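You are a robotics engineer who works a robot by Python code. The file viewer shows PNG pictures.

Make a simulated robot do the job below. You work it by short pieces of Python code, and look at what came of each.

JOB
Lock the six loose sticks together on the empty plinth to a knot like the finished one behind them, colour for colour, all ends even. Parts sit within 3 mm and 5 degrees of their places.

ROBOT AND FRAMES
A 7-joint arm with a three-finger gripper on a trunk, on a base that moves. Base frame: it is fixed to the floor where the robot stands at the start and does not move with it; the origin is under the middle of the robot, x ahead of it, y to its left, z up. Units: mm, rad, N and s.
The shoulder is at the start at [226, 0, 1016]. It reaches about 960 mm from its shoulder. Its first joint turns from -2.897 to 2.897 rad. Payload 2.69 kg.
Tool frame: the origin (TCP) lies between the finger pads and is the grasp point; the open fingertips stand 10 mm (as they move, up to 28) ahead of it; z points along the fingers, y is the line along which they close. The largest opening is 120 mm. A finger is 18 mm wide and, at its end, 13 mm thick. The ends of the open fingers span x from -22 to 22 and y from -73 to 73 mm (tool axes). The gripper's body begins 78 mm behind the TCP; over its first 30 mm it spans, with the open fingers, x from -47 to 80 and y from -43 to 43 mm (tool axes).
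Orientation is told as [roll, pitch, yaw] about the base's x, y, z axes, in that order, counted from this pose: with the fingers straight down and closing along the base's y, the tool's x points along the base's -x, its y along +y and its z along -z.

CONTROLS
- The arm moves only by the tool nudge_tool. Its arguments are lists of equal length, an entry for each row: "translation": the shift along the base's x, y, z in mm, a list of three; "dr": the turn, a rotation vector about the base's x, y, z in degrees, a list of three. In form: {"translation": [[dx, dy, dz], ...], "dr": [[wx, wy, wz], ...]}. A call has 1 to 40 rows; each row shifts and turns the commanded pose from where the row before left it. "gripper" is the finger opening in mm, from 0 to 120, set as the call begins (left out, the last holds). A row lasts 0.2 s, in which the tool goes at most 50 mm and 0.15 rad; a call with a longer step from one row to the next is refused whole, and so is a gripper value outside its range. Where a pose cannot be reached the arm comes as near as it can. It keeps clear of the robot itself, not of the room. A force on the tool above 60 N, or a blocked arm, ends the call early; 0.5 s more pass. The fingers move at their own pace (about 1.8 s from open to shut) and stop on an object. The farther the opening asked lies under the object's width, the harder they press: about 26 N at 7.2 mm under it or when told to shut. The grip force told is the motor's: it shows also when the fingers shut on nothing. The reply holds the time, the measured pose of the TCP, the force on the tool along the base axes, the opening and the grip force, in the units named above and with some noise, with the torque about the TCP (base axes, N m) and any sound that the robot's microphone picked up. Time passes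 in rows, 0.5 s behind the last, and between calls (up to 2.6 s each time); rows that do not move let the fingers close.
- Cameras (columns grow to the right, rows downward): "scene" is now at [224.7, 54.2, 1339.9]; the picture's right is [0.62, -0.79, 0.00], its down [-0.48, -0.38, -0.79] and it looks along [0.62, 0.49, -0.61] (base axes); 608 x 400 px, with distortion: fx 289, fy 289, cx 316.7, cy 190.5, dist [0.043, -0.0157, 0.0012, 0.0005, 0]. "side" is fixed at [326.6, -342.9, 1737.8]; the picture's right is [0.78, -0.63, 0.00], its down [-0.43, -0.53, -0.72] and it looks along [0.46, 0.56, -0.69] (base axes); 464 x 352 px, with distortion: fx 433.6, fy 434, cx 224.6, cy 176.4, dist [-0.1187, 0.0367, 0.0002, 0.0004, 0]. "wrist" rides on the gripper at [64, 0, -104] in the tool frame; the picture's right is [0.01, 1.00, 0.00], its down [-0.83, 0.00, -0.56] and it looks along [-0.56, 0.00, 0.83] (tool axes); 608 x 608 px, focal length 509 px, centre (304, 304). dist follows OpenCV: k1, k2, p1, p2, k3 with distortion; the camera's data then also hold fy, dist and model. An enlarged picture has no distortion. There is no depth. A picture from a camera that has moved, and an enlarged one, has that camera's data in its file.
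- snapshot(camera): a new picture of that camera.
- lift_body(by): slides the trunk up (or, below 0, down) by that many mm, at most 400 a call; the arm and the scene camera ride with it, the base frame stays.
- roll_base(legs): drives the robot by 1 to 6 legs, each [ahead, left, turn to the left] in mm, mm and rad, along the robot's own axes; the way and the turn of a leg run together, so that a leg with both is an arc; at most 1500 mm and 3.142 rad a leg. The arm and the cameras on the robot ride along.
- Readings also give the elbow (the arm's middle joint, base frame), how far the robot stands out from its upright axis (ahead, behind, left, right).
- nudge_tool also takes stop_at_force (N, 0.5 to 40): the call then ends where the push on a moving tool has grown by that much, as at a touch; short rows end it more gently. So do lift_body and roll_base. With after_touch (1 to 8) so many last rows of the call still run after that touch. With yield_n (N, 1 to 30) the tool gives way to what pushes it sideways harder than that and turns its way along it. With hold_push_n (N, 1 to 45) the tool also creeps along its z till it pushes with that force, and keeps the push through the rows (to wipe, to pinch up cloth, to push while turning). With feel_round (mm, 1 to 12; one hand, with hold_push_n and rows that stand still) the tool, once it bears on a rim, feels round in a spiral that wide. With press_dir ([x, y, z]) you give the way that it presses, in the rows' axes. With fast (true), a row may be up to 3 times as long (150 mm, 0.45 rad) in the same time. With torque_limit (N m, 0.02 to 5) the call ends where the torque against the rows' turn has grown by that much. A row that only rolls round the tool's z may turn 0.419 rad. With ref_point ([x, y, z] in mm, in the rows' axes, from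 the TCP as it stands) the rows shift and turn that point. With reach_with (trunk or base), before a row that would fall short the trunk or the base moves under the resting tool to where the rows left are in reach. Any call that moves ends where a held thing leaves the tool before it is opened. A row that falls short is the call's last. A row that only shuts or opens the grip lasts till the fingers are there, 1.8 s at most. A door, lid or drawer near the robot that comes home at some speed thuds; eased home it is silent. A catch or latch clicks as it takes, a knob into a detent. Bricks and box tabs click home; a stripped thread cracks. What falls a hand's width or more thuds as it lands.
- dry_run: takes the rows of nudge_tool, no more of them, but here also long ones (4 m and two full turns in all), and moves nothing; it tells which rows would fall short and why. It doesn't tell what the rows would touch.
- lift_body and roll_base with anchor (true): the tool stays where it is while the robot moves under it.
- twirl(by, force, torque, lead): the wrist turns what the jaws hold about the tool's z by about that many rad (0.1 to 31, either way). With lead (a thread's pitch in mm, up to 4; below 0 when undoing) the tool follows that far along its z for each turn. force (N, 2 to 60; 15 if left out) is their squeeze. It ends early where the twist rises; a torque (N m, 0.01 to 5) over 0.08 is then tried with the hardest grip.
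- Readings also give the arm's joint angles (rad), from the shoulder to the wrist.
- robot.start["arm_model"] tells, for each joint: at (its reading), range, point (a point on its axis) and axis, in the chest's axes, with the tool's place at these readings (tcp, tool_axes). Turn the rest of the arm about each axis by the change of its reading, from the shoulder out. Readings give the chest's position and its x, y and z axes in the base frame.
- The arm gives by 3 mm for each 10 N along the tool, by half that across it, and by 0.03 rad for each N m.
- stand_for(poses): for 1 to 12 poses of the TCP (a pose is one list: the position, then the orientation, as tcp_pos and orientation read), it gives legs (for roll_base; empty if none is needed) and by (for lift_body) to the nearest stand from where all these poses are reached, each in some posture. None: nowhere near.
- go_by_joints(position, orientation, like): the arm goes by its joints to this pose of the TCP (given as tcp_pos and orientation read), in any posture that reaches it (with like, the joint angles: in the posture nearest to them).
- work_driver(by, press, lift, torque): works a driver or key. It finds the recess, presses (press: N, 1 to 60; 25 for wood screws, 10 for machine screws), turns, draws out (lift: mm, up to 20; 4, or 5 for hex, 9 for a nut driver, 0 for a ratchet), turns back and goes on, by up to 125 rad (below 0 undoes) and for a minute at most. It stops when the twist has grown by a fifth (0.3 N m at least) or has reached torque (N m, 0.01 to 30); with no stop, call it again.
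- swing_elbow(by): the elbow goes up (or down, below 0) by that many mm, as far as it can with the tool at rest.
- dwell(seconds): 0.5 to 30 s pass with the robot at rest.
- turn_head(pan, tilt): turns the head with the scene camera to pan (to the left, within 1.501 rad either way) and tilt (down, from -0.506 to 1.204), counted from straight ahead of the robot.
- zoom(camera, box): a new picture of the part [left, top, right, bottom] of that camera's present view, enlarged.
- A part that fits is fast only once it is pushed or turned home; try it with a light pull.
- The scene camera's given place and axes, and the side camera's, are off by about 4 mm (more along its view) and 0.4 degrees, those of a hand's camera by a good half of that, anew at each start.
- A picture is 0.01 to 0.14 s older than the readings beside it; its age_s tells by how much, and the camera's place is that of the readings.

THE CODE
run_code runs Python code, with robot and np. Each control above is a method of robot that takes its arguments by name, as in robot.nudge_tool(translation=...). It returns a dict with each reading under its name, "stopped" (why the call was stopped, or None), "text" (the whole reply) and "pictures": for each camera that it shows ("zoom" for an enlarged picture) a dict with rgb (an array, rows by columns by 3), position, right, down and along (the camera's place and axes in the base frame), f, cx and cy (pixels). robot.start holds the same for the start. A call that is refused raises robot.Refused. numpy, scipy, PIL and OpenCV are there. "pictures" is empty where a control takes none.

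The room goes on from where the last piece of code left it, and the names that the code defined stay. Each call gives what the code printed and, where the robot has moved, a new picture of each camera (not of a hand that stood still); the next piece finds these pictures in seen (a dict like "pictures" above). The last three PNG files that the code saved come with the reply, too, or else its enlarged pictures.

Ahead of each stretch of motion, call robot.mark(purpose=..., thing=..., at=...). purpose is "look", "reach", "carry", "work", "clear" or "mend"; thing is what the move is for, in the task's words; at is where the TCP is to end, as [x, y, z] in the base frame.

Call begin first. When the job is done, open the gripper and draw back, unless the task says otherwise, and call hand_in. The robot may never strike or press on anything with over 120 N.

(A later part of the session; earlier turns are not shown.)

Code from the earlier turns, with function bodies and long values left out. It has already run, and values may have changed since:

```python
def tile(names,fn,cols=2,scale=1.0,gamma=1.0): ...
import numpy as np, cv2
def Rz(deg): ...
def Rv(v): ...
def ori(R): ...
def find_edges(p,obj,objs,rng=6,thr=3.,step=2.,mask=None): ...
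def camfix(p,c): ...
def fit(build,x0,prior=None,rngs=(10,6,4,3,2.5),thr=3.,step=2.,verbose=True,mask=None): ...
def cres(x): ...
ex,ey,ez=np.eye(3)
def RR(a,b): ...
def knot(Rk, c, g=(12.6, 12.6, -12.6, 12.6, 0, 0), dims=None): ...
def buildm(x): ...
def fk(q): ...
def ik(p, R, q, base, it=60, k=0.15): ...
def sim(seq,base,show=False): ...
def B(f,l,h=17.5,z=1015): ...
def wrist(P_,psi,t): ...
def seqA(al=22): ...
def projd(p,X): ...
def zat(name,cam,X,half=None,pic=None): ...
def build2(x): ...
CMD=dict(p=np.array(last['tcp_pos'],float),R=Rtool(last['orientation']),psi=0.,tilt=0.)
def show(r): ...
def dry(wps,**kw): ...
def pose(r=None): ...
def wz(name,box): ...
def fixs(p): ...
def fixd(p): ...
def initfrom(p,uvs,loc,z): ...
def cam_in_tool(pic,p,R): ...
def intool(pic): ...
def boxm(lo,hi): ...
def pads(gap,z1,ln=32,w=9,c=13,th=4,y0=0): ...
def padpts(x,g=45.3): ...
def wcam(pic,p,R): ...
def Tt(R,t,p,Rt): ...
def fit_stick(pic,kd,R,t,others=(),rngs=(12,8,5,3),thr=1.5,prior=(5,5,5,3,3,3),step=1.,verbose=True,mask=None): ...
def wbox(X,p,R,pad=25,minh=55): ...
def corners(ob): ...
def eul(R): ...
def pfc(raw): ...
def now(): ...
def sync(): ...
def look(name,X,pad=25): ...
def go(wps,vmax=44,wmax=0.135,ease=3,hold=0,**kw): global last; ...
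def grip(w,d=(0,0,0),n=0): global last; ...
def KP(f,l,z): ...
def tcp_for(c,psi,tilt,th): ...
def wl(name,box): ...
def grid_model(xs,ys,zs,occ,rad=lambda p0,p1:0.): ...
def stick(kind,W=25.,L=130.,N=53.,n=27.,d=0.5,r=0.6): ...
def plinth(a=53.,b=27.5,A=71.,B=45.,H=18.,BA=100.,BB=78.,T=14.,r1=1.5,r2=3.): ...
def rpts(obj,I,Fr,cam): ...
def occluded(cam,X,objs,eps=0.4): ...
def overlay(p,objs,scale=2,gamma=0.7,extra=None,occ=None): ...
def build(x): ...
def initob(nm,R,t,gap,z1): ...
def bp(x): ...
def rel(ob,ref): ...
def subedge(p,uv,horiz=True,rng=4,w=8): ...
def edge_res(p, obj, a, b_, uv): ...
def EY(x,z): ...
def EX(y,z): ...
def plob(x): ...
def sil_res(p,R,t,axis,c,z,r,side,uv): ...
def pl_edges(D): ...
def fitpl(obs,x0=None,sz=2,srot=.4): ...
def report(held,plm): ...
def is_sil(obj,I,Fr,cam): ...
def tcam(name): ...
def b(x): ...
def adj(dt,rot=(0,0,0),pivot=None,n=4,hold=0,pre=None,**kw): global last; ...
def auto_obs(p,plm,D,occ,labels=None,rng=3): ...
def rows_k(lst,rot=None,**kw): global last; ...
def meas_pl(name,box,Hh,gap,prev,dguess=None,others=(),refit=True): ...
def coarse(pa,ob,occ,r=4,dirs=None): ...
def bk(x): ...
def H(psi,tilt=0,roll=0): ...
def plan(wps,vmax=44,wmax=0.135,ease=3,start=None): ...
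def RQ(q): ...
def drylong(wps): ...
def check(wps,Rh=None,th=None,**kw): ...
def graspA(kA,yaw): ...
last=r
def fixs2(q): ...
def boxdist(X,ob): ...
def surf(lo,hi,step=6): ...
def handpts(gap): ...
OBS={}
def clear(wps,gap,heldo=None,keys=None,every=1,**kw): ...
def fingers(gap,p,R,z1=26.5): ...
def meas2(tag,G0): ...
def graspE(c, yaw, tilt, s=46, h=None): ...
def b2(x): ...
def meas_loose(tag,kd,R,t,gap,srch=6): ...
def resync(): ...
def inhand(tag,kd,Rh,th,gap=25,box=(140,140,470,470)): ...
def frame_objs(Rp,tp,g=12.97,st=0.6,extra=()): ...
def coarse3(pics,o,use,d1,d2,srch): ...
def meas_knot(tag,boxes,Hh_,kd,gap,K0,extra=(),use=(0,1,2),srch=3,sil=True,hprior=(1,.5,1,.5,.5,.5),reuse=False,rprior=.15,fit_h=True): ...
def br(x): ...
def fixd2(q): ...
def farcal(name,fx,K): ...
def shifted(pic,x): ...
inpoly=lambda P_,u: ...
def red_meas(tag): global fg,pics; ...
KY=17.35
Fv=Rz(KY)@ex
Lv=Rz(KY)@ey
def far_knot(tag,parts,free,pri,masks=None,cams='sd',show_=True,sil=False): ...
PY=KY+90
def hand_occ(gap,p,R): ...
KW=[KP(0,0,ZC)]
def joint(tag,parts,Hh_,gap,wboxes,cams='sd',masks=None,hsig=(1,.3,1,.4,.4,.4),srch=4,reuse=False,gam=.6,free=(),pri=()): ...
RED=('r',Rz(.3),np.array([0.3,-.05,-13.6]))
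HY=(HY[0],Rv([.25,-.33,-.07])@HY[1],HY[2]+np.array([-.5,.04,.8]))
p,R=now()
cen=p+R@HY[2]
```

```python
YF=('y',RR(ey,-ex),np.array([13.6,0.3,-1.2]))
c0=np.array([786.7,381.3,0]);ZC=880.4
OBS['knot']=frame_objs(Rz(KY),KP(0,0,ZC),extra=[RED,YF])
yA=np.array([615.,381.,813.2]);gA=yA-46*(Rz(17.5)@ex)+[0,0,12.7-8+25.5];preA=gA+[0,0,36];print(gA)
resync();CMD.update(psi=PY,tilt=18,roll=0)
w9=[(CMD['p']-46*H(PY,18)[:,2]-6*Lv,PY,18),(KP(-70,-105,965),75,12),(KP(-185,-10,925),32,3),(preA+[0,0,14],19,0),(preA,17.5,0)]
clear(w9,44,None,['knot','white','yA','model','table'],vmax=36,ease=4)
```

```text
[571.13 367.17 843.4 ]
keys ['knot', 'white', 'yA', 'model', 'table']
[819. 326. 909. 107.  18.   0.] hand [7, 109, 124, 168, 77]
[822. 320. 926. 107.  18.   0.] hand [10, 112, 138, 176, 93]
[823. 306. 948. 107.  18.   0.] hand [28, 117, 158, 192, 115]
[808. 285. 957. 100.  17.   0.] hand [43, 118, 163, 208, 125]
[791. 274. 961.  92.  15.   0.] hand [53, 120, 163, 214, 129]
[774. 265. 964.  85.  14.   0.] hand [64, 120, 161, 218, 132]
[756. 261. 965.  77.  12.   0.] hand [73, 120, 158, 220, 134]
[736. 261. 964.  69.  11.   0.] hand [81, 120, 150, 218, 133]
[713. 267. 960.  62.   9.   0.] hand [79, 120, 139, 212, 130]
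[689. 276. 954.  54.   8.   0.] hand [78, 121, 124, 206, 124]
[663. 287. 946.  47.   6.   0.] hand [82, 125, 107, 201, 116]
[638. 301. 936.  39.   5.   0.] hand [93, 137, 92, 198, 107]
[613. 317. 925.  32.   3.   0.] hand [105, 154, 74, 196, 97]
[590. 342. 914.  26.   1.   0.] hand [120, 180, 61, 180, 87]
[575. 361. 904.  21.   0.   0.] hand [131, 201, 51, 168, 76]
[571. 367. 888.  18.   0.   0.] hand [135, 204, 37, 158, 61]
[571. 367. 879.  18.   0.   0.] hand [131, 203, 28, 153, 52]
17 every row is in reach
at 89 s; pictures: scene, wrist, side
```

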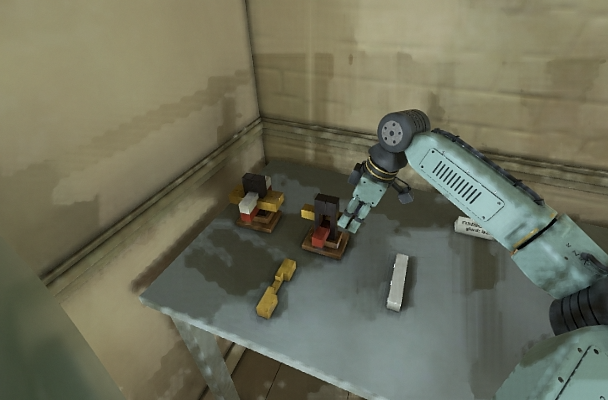

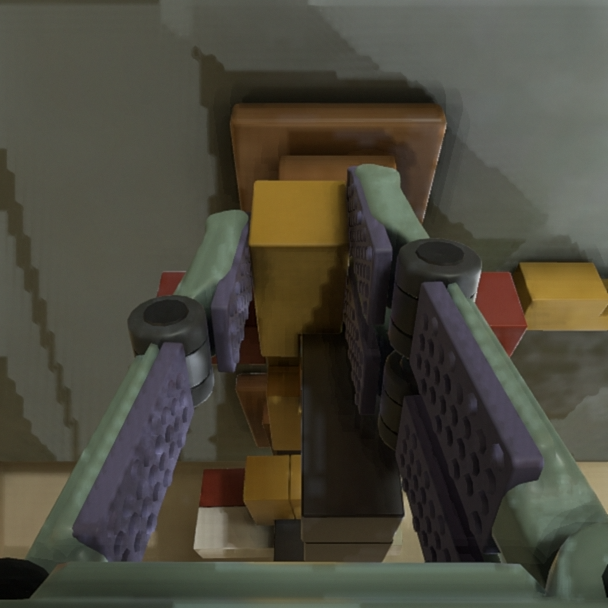

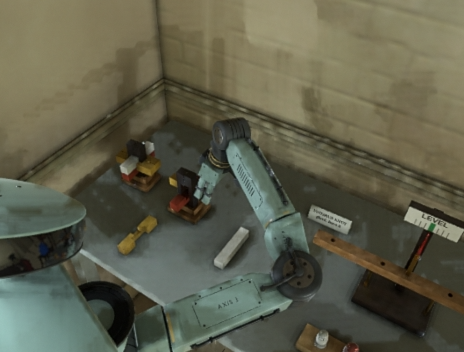

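```python
robot.mark(purpose='clear',thing='first yellow stick',at=w9[0][0].round(1).tolist())
r=grip(46)
q=robot.snapshot(camera='scene')['pictures']['scene'];zat('rel1','scene',KP(0,0,875),54,q)
robot.mark(purpose='reach',thing='second yellow stick',at=gA.round(1).tolist())
r=go(w9,vmax=34,ease=4,hold=1)
```

```text
t 89.5 stopped None tcp [817.3 327.7 901.2] off cmd [-0.18 -1.41  0.19] [ 0.33 -0.43 -0.08] F [0.4, 0.8, 0.1] M [0.02, -0.05, -0.02] gap 45.6 0.0 q [0.412, 1.571, -1.299, 1.735, 1.773, -1.557, -0.524] elbow [716.7, -72.7, 1029.5] chest [277.4, 40.7, 1018.0]
['mean force: [-0.39, -0.27, -0.06]', "joints allow a turn about the tool's z of: [3.84, -2.443]"]
t 93.5 stopped None tcp [570.1 365.8 879.9] off cmd [-1.03 -1.37  0.5 ] [-0.24 -0.38  0.38] F [0.1, -0.1, 0.3] M [0.03, -0.01, 0.0] gap 45.6 0.0 q [0.106, 1.864, -1.429, 2.194, 1.887, -1.518, 1.787] elbow [720.6, 35.9, 1124.1] chest [276.4, 41.1, 1016.0]
["joints allow a turn about the tool's z of: [1.222, -4.887]"]
  off internal [-1.03 -1.37  0.5 ] rows 18
at 94 s; pictures: scene, wrist, side, 280_zoom.png
```

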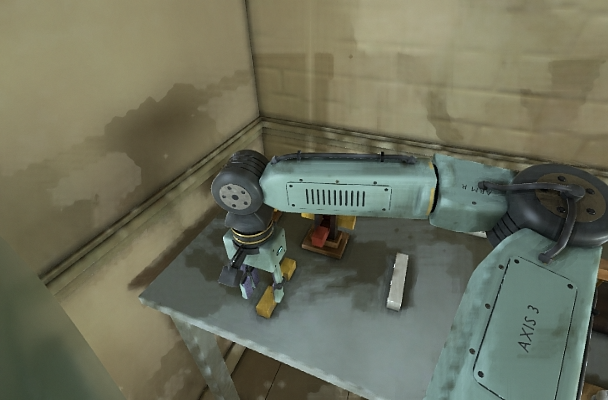

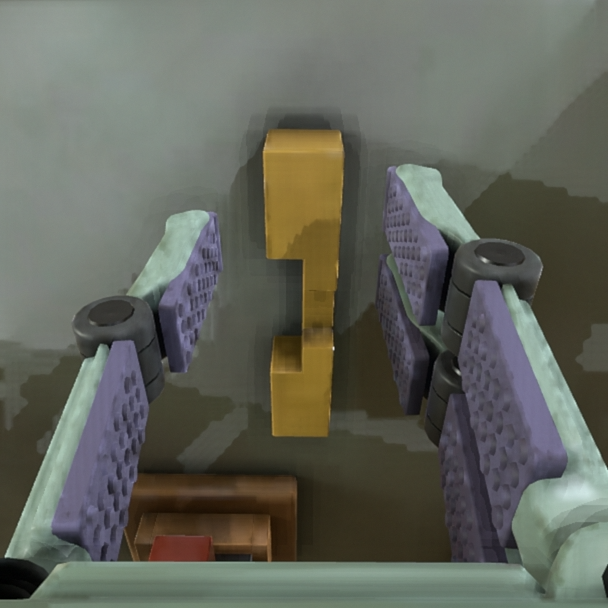

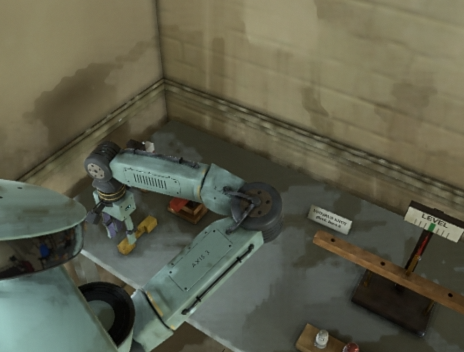

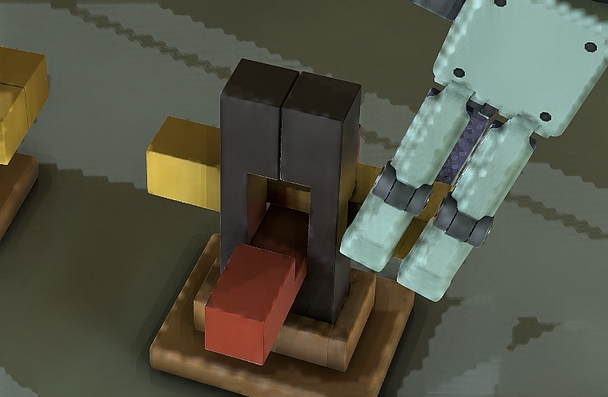

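```python
ob,p,R=meas_loose('w33','y',Rz(197.5),yA,45.6)
print('hand rpy',np.degrees(ori(R)),np.degrees(last['orientation']),'stick in tool',eul(R.T@ob[1]))
```

```text
coarse [ 1.58 -0.03  0.  ] n 400 pose [616.33 380.8  814.2 ] [  -0.1    -0.52 -162.77] hand [570.91 366.29 879.28] tip in stick frame [47.99  0.49 38.14]
hand rpy [-0.35 -0.07 17.78] [-0.34 -0.29 17.88] stick in tool [179.54   0.59   0.55]
at 94 s; pictures: t1.png
```

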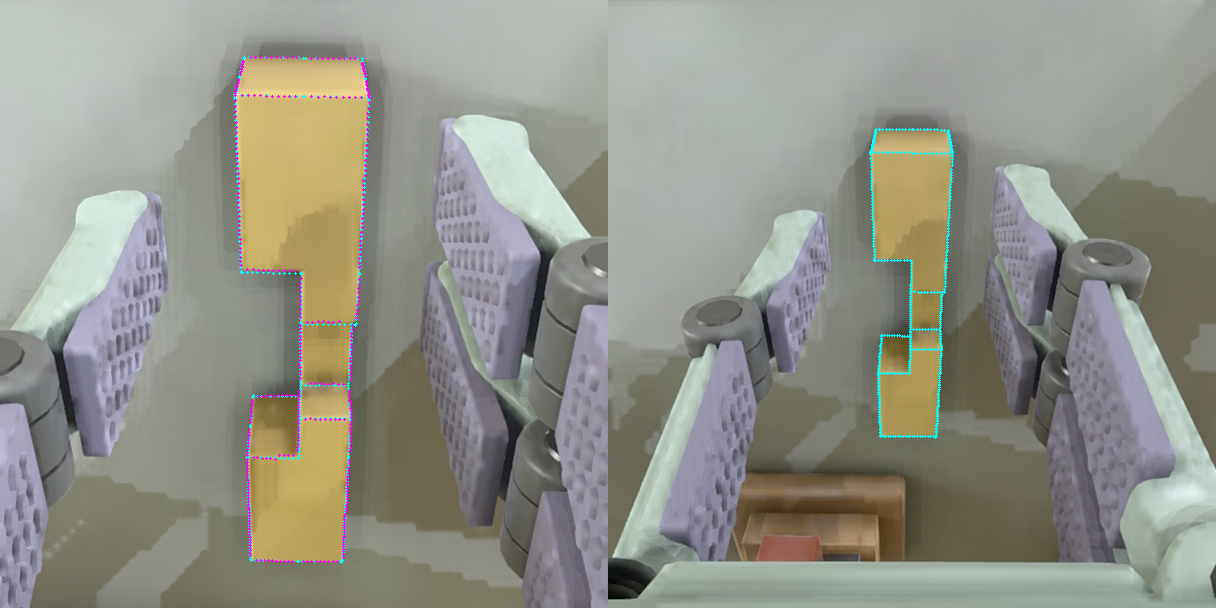

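```python
d=ob[1]@np.array([-2,-0.45,0])+[0,0,-34.4]
r=go([(CMD['p']+d,17.05,0,0,np.array([0.3,0.1,0]))],vmax=14,ease=2,gripper=40)
seen=dict(seen);seen['wrist']=robot.snapshot(camera='wrist')['pictures']['wrist']
ob,p,R=meas_loose('w34','y',ob[1],ob[2],40)
zat('s7','scene',p-[0,0,20],52);zat('d7','side',p-[0,0,20],39);tile(['s7','d7'],'t2.png',gamma=.7,scale=1.6)
```

```text
t 94.7 stopped None tcp [571.3 366.9 844.6] off cmd [-1.61 -1.29 -0.38] [-0.19 -0.07  0.25] F [-1.1, -0.3, 0.1] M [-0.01, 0.01, 0.0] gap 39.6 0.2 q [0.103, 1.817, -1.504, 2.217, 1.808, -1.473, 1.808] elbow [728.3, 39.9, 1105.5] chest [276.3, 41.0, 1016.0]
["joints allow a turn about the tool's z of: [1.222, -4.712]"]
  off internal [-1.61 -1.29 -0.38] rows 4
coarse [-1.19 -0.37  0.  ] n 389 pose [615.58 380.67 813.57] [  -0.15   -0.29 -162.69] hand [571.3  366.57 844.8 ] tip in stick frame [46.58  0.21  4.5 ]
at 95 s; pictures: scene, wrist, side, t1.png, t2.png
```

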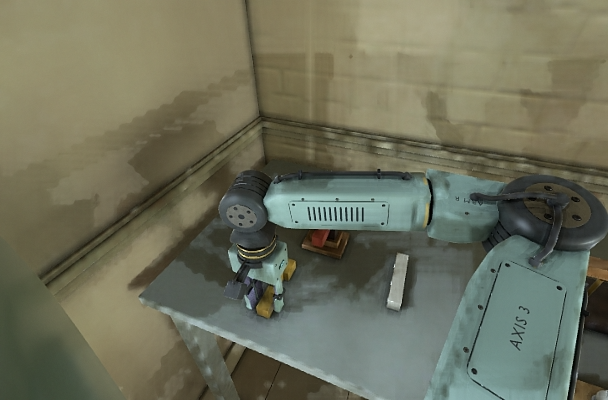

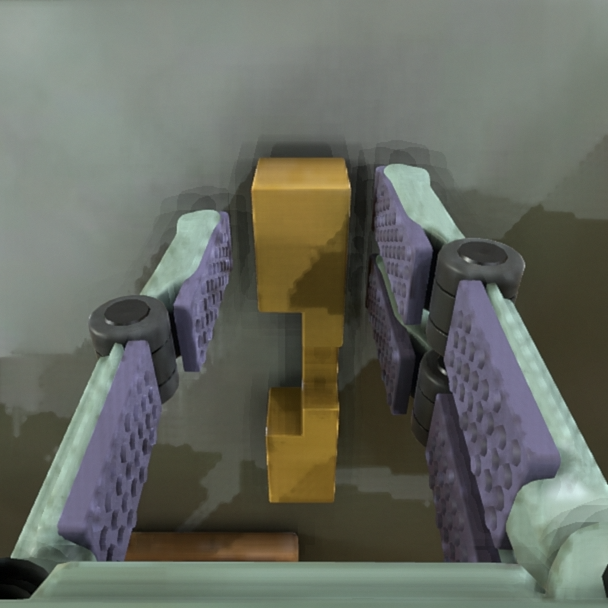

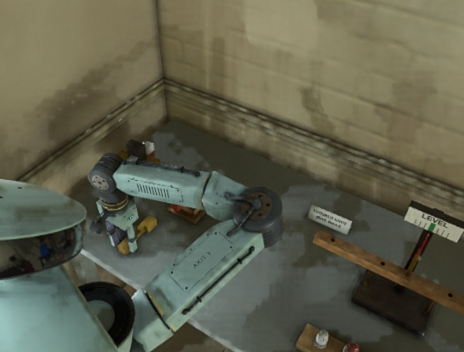

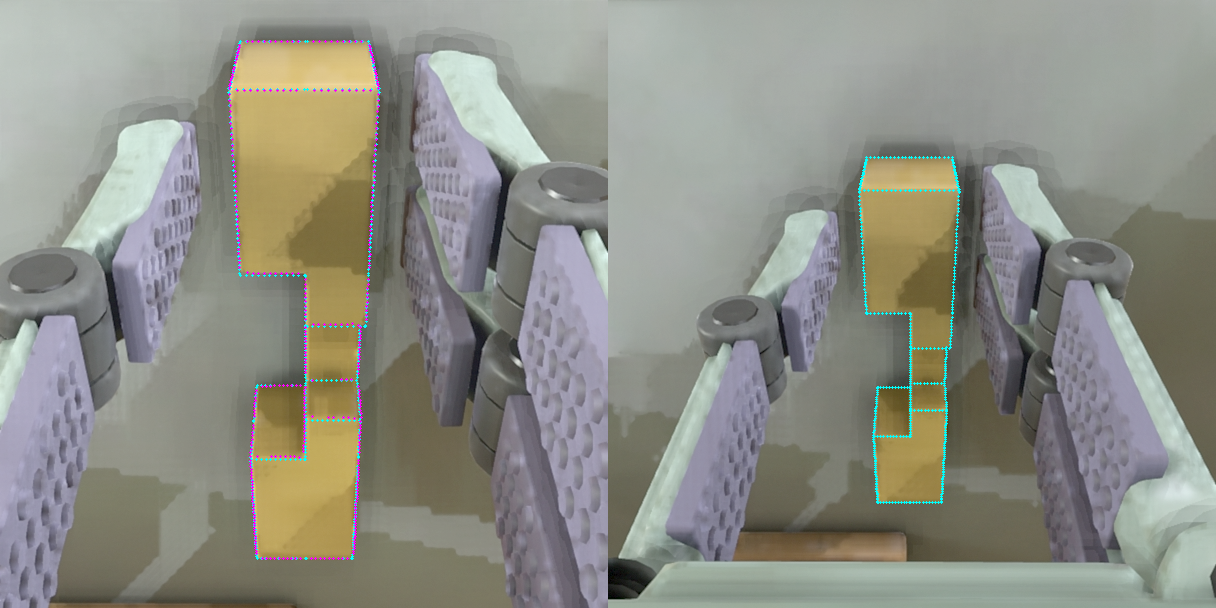

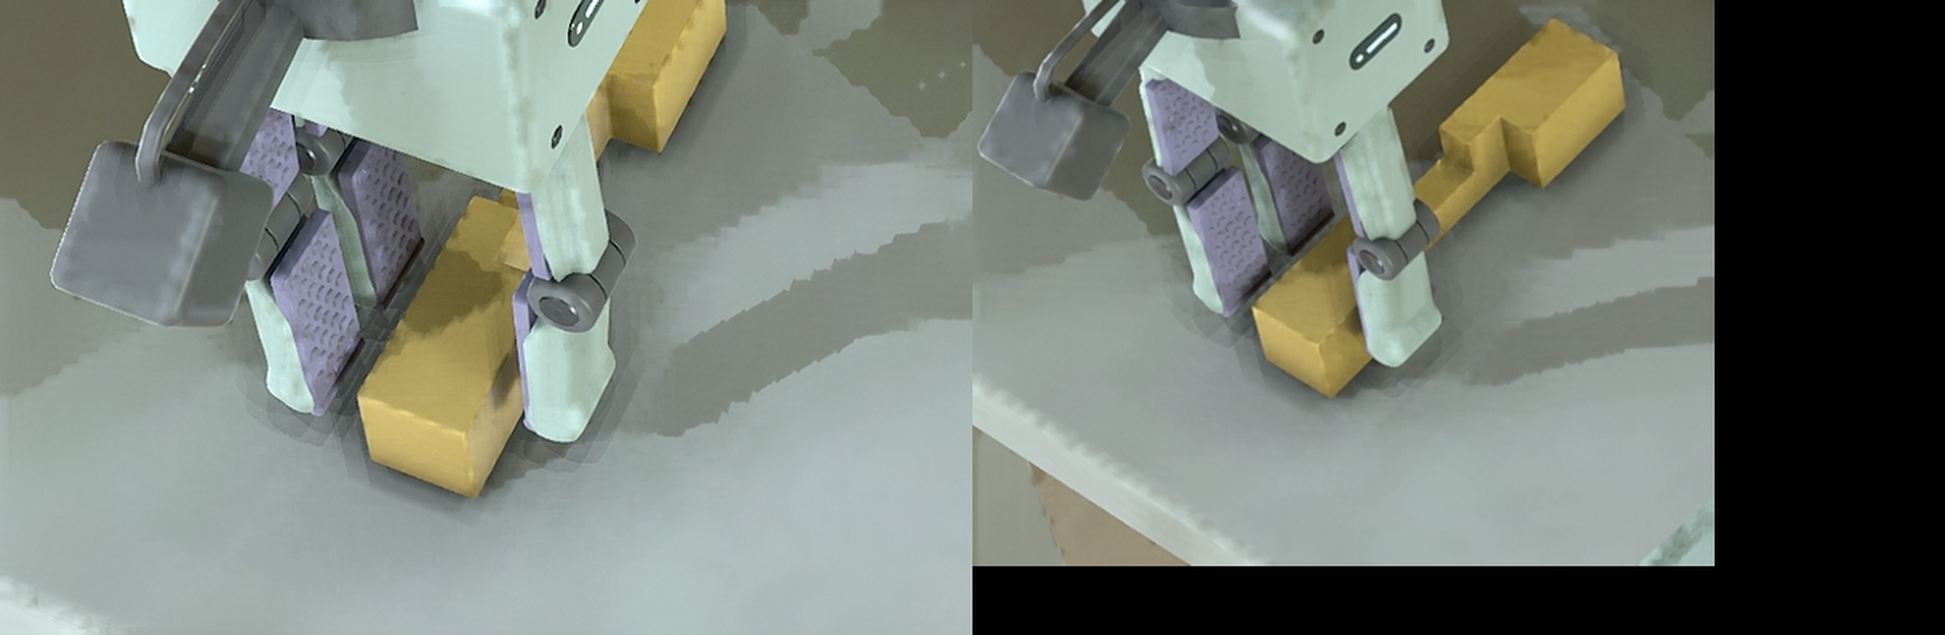

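```python
r=grip(14,(0,0,-1.0),3)
Rh,th=Tt(ob[1],ob[2],p,R);HY2,M=inhand('w35','y',Rh,th+R.T@np.array([0,0,1.]),box=(115,140,495,520))
p,R=now();zat('s8','scene',p-[0,0,25],52);zat('d8','side',p-[0,0,25],39);tile(['s8','d8'],'t2.png',gamma=.7,scale=1.6)
pi_=KP(-36,-1,ZC+21)-H(PY,0)@HY2[2];print(pi_)
w10=[(CMD['p']+[0,-2,45],18,0),(KP(-175,-30,935),50,0),(KP(-95,-62,945),92,0),(pi_-14*Fv-3*Lv+[0,0,5],105.5,0),(pi_,PY,0)]
clear(w10,25,HY2,['knot','white','model','table'],vmax=34,ease=4)
```

```text
t 95.6 stopped None tcp [571.3 365.6 843.9] off cmd [-1.61 -2.59 -0.08] [ 0.15 -0.38  0.25] F [0.5, -0.7, -0.1] M [0.02, 0.01, -0.01] gap 25.8 25.9 q [0.105, 1.817, -1.506, 2.22, 1.799, -1.47, 1.812] elbow [728.3, 39.9, 1105.5] chest [276.4, 41.0, 1016.0]
['mean force: [-0.03, -0.16, 0.35]', "joints allow a turn about the tool's z of: [1.222, -4.712]"]
in hand [-45.66  -0.14  30.17] [-179.89    0.26   -0.15] change [ 0.91 -0.39  0.08] [ 0.13  0.14 -0.11] n 375
[766.11 325.99 931.57]
keys ['knot', 'white', 'model', 'table']
[573. 368. 852.  17.   0.   0.] hand [110, 205, 141, 25] held [46.0, 209.6, 121.4, 8.8]
[573. 368. 868.  17.   0.   0.] hand [121, 209, 147, 41] held [41.7, 209.5, 118.2, 25.0]
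[573. 365. 892.  18.   0.   0.] hand [131, 211, 160, 65] held [41.6, 210.2, 117.8, 48.9]
[584. 347. 912.  25.   0.   0.] hand [123, 196, 180, 85] held [33.1, 201.5, 121.0, 68.8]
[597. 329. 922.  32.   0.   0.] hand [116, 179, 195, 95] held [24.8, 186.3, 124.6, 78.7]
[610. 313. 929.  40.   0.   0.] hand [110, 164, 207, 102] held [19.3, 170.5, 127.5, 85.5]
[623. 302. 934.  47.   0.   0.] hand [103, 151, 212, 107] held [17.3, 155.1, 128.1, 90.4]
[637. 299. 937.  54.   0.   0.] hand [92, 144, 210, 110] held [18.9, 144.1, 123.4, 93.6]
[651. 297. 939.  62.   0.   0.] hand [83, 139, 208, 112] held [21.5, 135.3, 119.3, 96.3]
[665. 296. 942.  69.   0.   0.] hand [74, 136, 206, 115] held [22.8, 128.4, 116.2, 98.5]
[679. 295. 943.  76.   0.   0.] hand [67, 135, 203, 116] held [23.0, 123.5, 112.6, 100.2]
[695. 294. 945.  84.   0.   0.] hand [63, 133, 201, 118] held [22.5, 120.2, 109.0, 101.4]
[712. 294. 945.  91.   0.   0.] hand [59, 131, 199, 118] held [22.5, 116.9, 106.6, 101.8]
[730. 301. 943.  98.   0.   0.] hand [43, 129, 191, 116] held [20.5, 117.5, 98.2, 99.8]
[746. 314. 939. 104.   0.   0.] hand [23, 130, 178, 112] held [16.2, 121.6, 85.1, 95.5]
[760. 322. 934. 106.   0.   0.] hand [13, 130, 169, 107] held [12.0, 122.9, 77.1, 91.2]
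[766. 326. 932. 107.   0.   0.] hand [10, 129, 166, 105] held [9.1, 122.8, 73.8, 88.4]
17 every row is in reach
at 96 s; pictures: scene, wrist, side, t2.png
```

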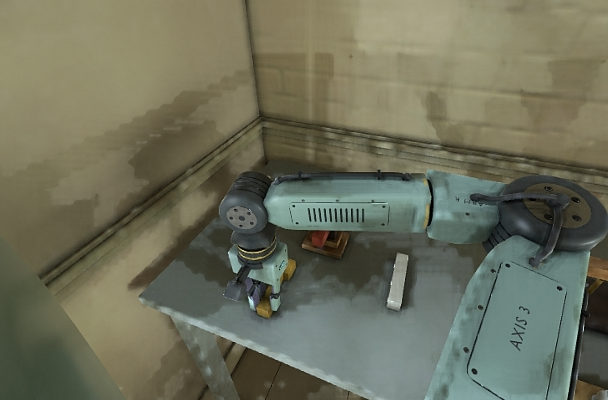

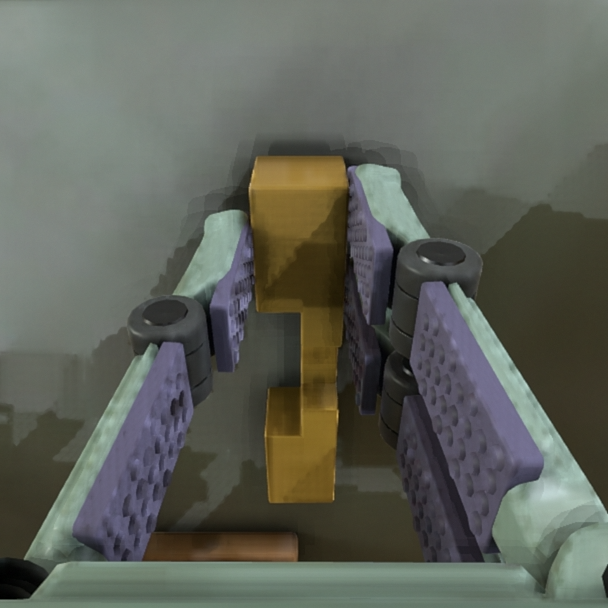

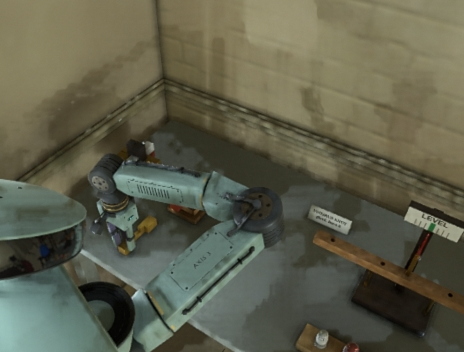

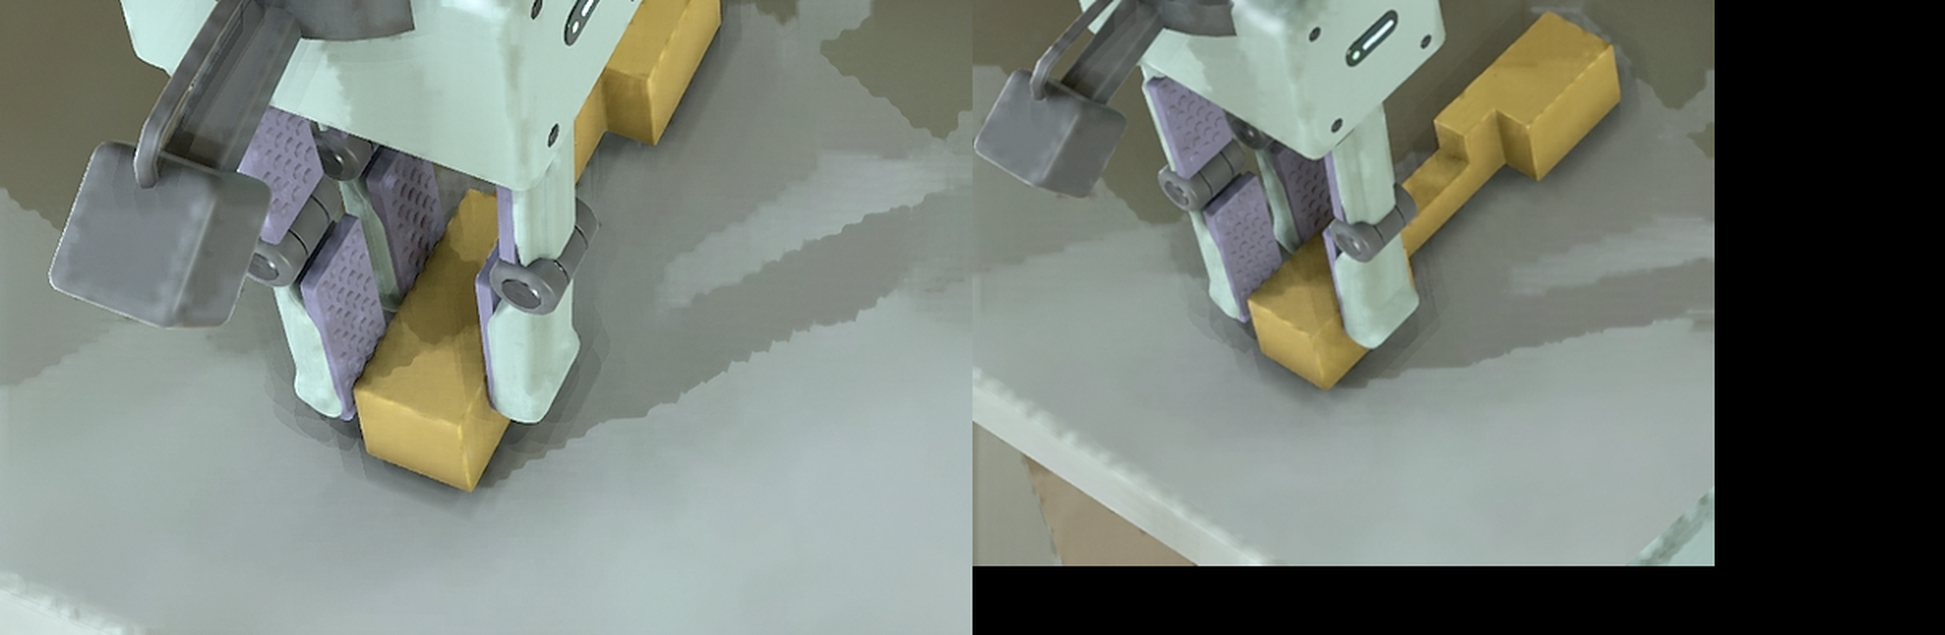

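```python
w10=[(CMD['p']+[-2,-2,52],18,0),(KP(-178,-30,948),50,0),(KP(-97,-62,952),92,0),(pi_-14*Fv-3*Lv+[0,0,7],105.5,0),(pi_,PY,0)]
robot.mark(purpose='carry',thing='second yellow stick',at=(KP(-13,0,ZC+7.5)-H(PY,0)@HY2[2]).round(1).tolist())
r=go(w10,vmax=32,wmax=.12,ease=4,hold=1)
KW[0]=KP(0,0,ZC)
Rr,t=joint('y5',[RED,YF],HY2,25,[(20,130,420,530),(115,140,495,520)],free=[1],pri=[(.5,.3,.2,.3,1.5,.4)],hsig=(1,.3,1,1,.6,.6))
```

```text
t 99.8 stopped None tcp [765.6 324.4 929.9] off cmd [-0.51 -1.59 -1.67] [ 0.47 -0.15  0.14] F [0.0, -0.1, 0.2] M [-0.03, 0.01, 0.01] gap 25.8 25.8 q [0.295, 1.759, -1.33, 1.798, 1.812, -1.751, -0.328] elbow [725.0, -26.7, 1091.6] chest [275.8, 40.3, 1015.9]
["joints allow a turn about the tool's z of: [3.491, -2.618]"]
  off internal [-0.51 -1.59 -1.67] rows 19
sil held centre [-37.12  -1.69  22.05] rpy [  0.11   0.27 -89.34]
all held centre [-37.22  -1.68  21.96] rpy [  0.03   0.15 -89.34]
knot [787.43 383.45 879.25] [ 0.14  0.19 -0.19] inhand [-0.44  0.14  0.71 -0.33 -0.24 -0.16] cams [ 0.14 -0.02 -0.   -0.19] blacks [-0.4  -0.2  -0.1  -0.06]
y centre [13.62  0.19 -1.09] turn [-0.23 -0.11 -0.11]
at 100 s; pictures: scene, wrist, side, t1.png
```

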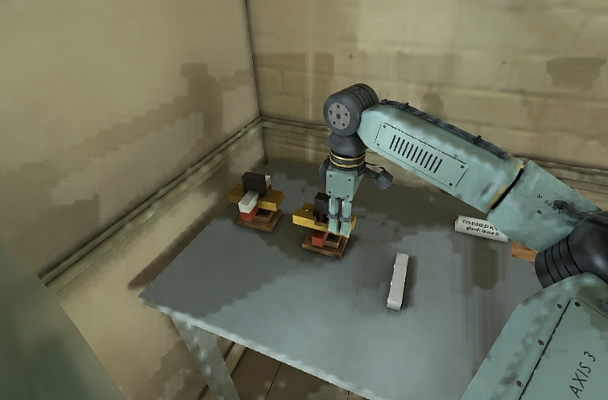

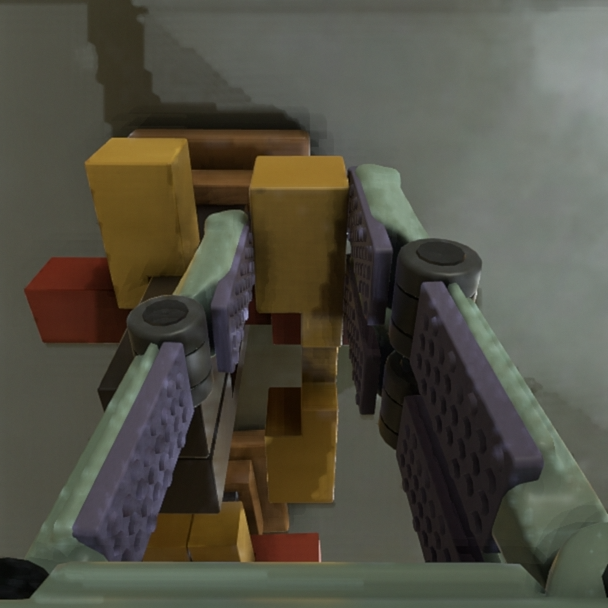

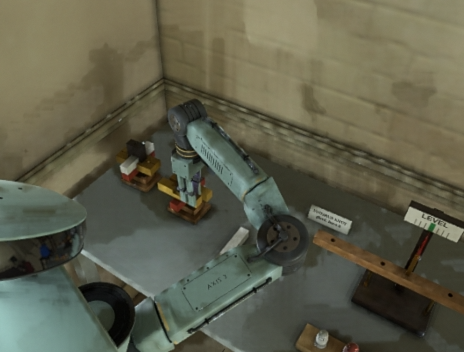

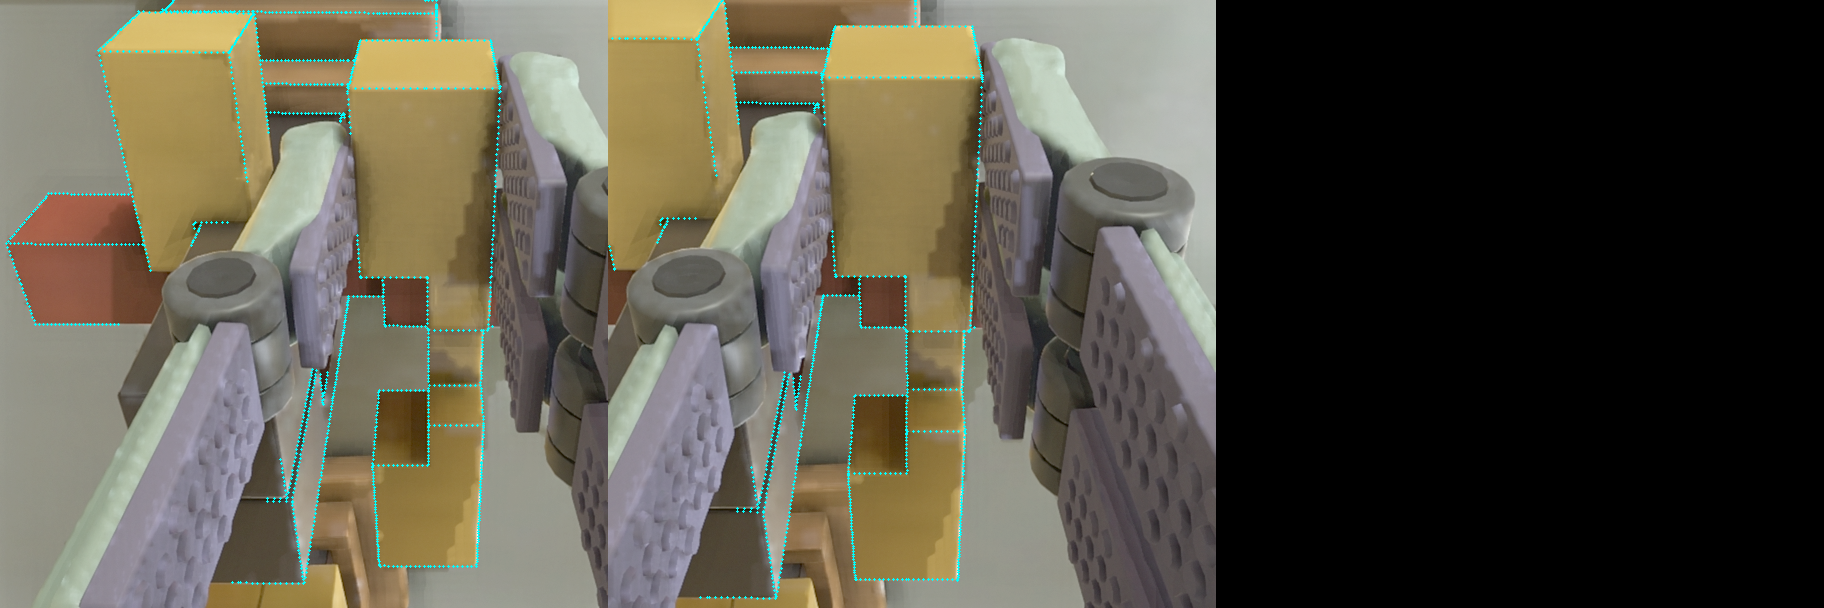

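View /workdir/runs/start0/t2.png

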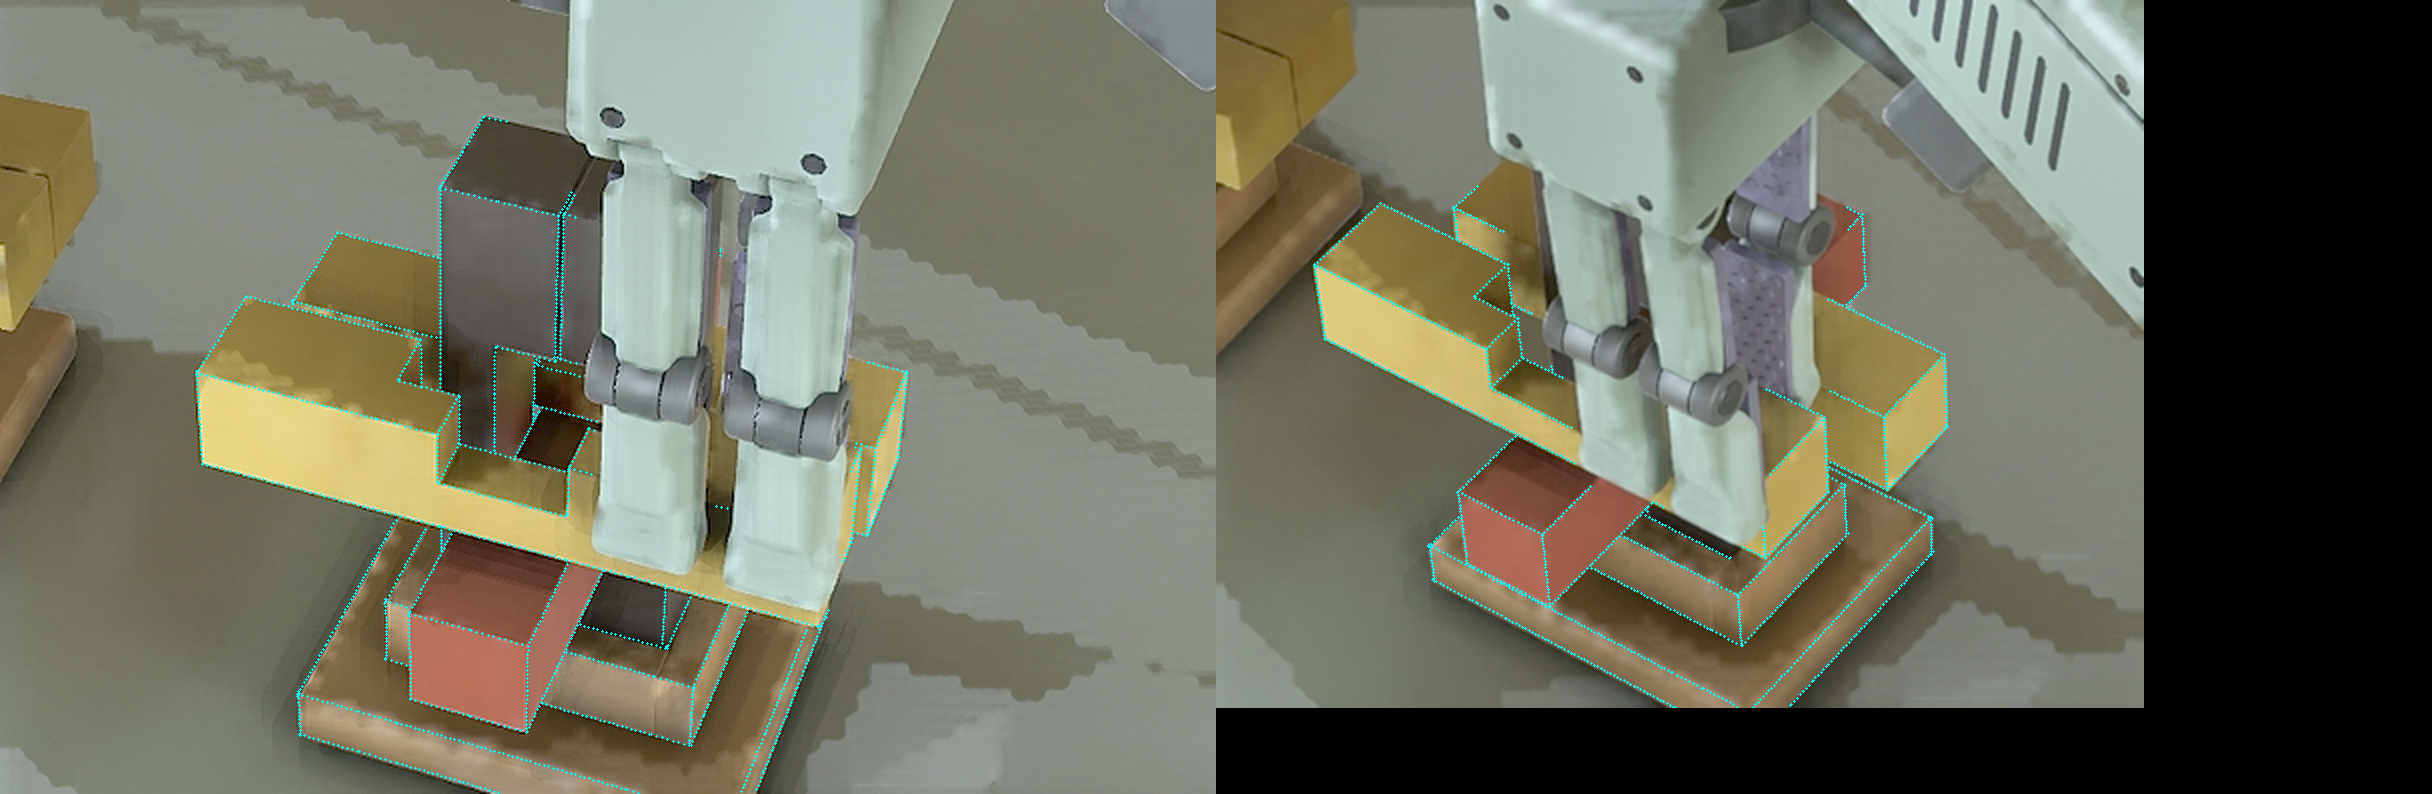

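```python
HY2=(HY2[0],Rv([-.33,-.24,-.16])@HY2[1],HY2[2]+np.array([-.44,.14,.7]))
p,R=now();cen=p+R@HY2[2]
r=adj((9,1.65,-7),(-0.15,0,-0.66),cen,n=4,hold=1)
KW[0]=np.array([787.2,382.5,879.6])
Rr,t=joint('y6',[RED,YF],HY2,25,[(30,120,430,520),(115,140,495,520)],free=[1],pri=[(.5,.3,.2,.3,1.5,.4)])
```

```text
t 100.9 stopped None tcp [773.2 328.5 924.9] off cmd [-0.48 -1.67  0.21] [ 0.47 -0.04  0.22] F [-0.1, -0.8, -0.4] M [-0.05, -0.03, 0.0] gap 25.8 26.1 q [0.283, 1.756, -1.354, 1.775, 1.798, -1.735, -0.335] elbow [724.4, -23.3, 1091.0] chest [277.6, 40.5, 1016.3]
["joints allow a turn about the tool's z of: [3.491, -2.618]"]
sil held centre [-27.74   0.59  15.52] rpy [  0.01   0.14 -89.91]
all held centre [-27.84   0.65  15.36] rpy [ -0.03   0.06 -89.92]
knot [786.56 381.08 878.34] [ 0.14  0.2  -0.19] inhand [ 0.1  -0.01 -0.06 -0.01 -0.11  0.02] cams [ 0.11 -0.02 -0.   -0.2 ] blacks [-0.38 -0.15 -0.12 -0.06]
y centre [13.75  0.22 -1.13] turn [-0.1   0.17 -0.1 ]
at 101 s; pictures: scene, wrist, side, t1.png
```

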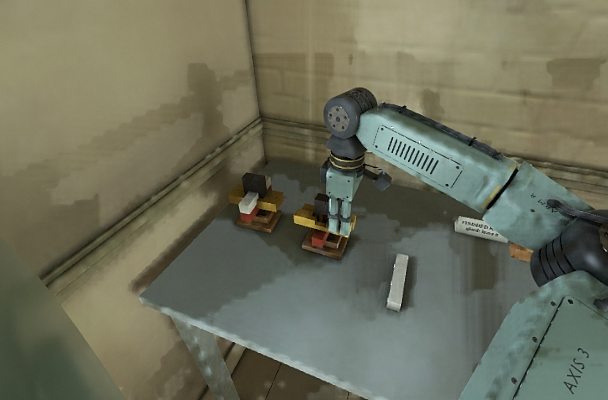

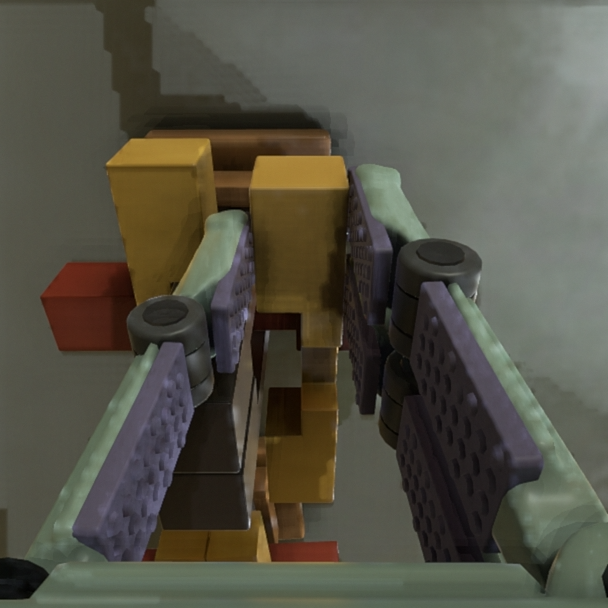

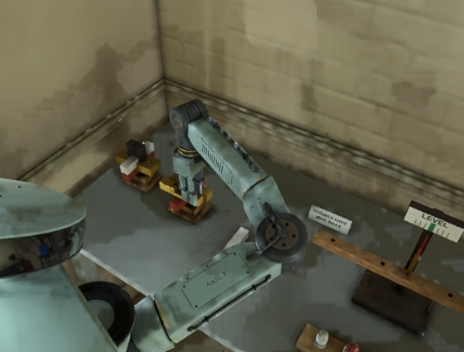

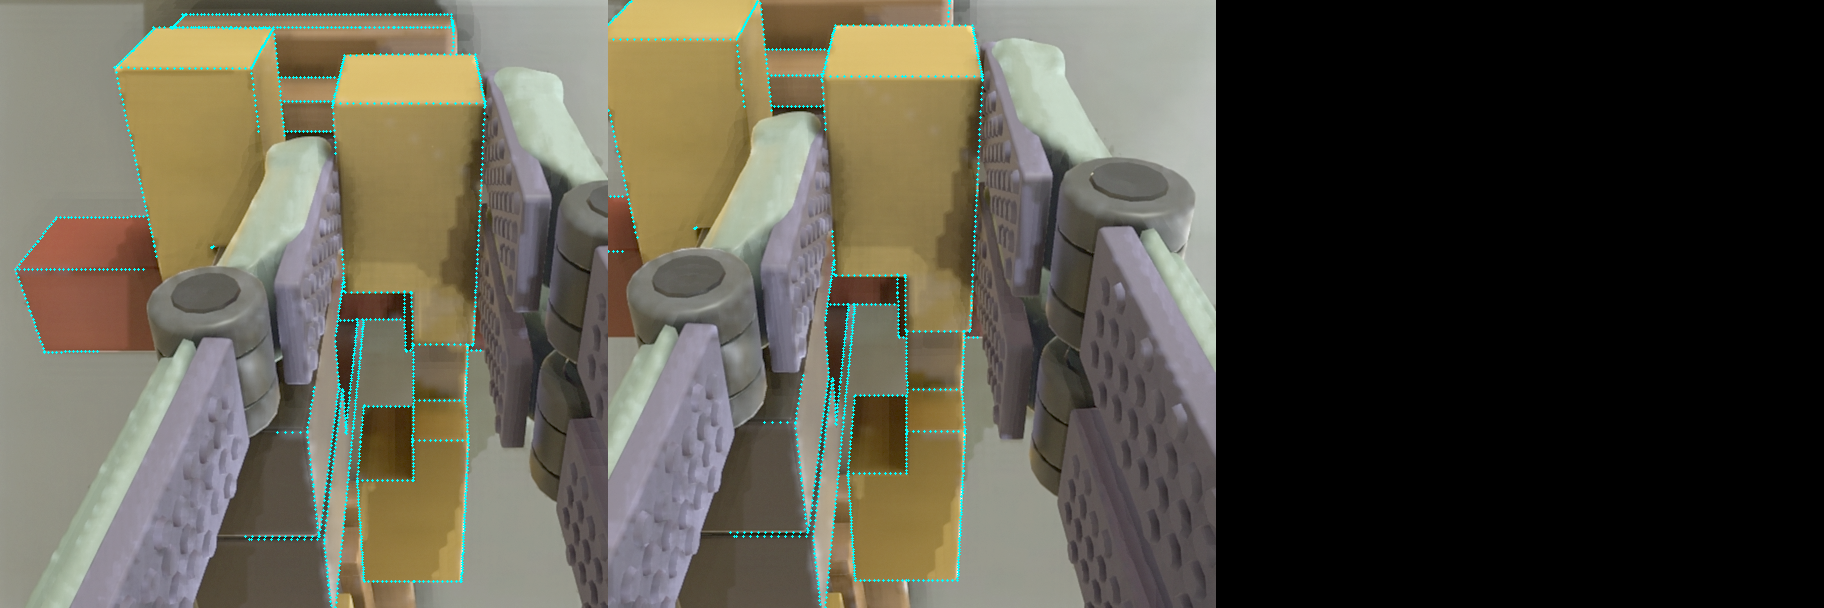

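```python
r=rows_k([(0.6,-0.75,-0.3),(1.0,0,-0.3),(1.8,0,-0.3),(2.8,0,-.2),(3.5,0,0),(3,0,0),(1.5,0,0),(0.6,0,0),(0,0,0)],stop_at_force=3)
Rr,t=joint('y7',[RED,YF],HY2,25,[(70,120,470,520),(115,140,495,520)],free=[0,1],pri=[(.5,.3,.1,.1,.2,.3),(.5,.3,.2,.3,1.5,.4)])
```

```text
t 102.9 stopped None tcp [787.4 332.3 923.9] off cmd [-0.63 -1.56  0.31] [ 0.47 -0.04  0.34] F [-0.9, 0.0, -0.9] M [-0.02, 0.03, 0.02] gap 25.8 25.3 q [0.267, 1.751, -1.361, 1.724, 1.784, -1.74, -0.372] elbow [727.9, -20.3, 1088.3] chest [277.6, 40.5, 1016.3]
["joints allow a turn about the tool's z of: [3.491, -2.618]"]
sil held centre [-13.06  -0.8   13.95] rpy [ -0.2    0.22 -90.01]
all held centre [-13.28  -0.71  13.82] rpy [ -0.27   0.14 -90.02]
knot [786.78 381.78 879.22] [ 0.11  0.13 -0.06] inhand [-0.01  0.06 -0.15 -0.34 -0.04 -0.  ] cams [ 0.12 -0.08 -0.03 -0.19] blacks [-0.12 -0.1  -0.13 -0.03]
r centre [  0.52  -0.12 -13.6 ] turn [ 0.    0.08 -0.14]
y centre [13.85  0.14 -1.17] turn [-0.18 -0.13 -0.13]
at 103 s; pictures: scene, wrist, side, t1.png
```

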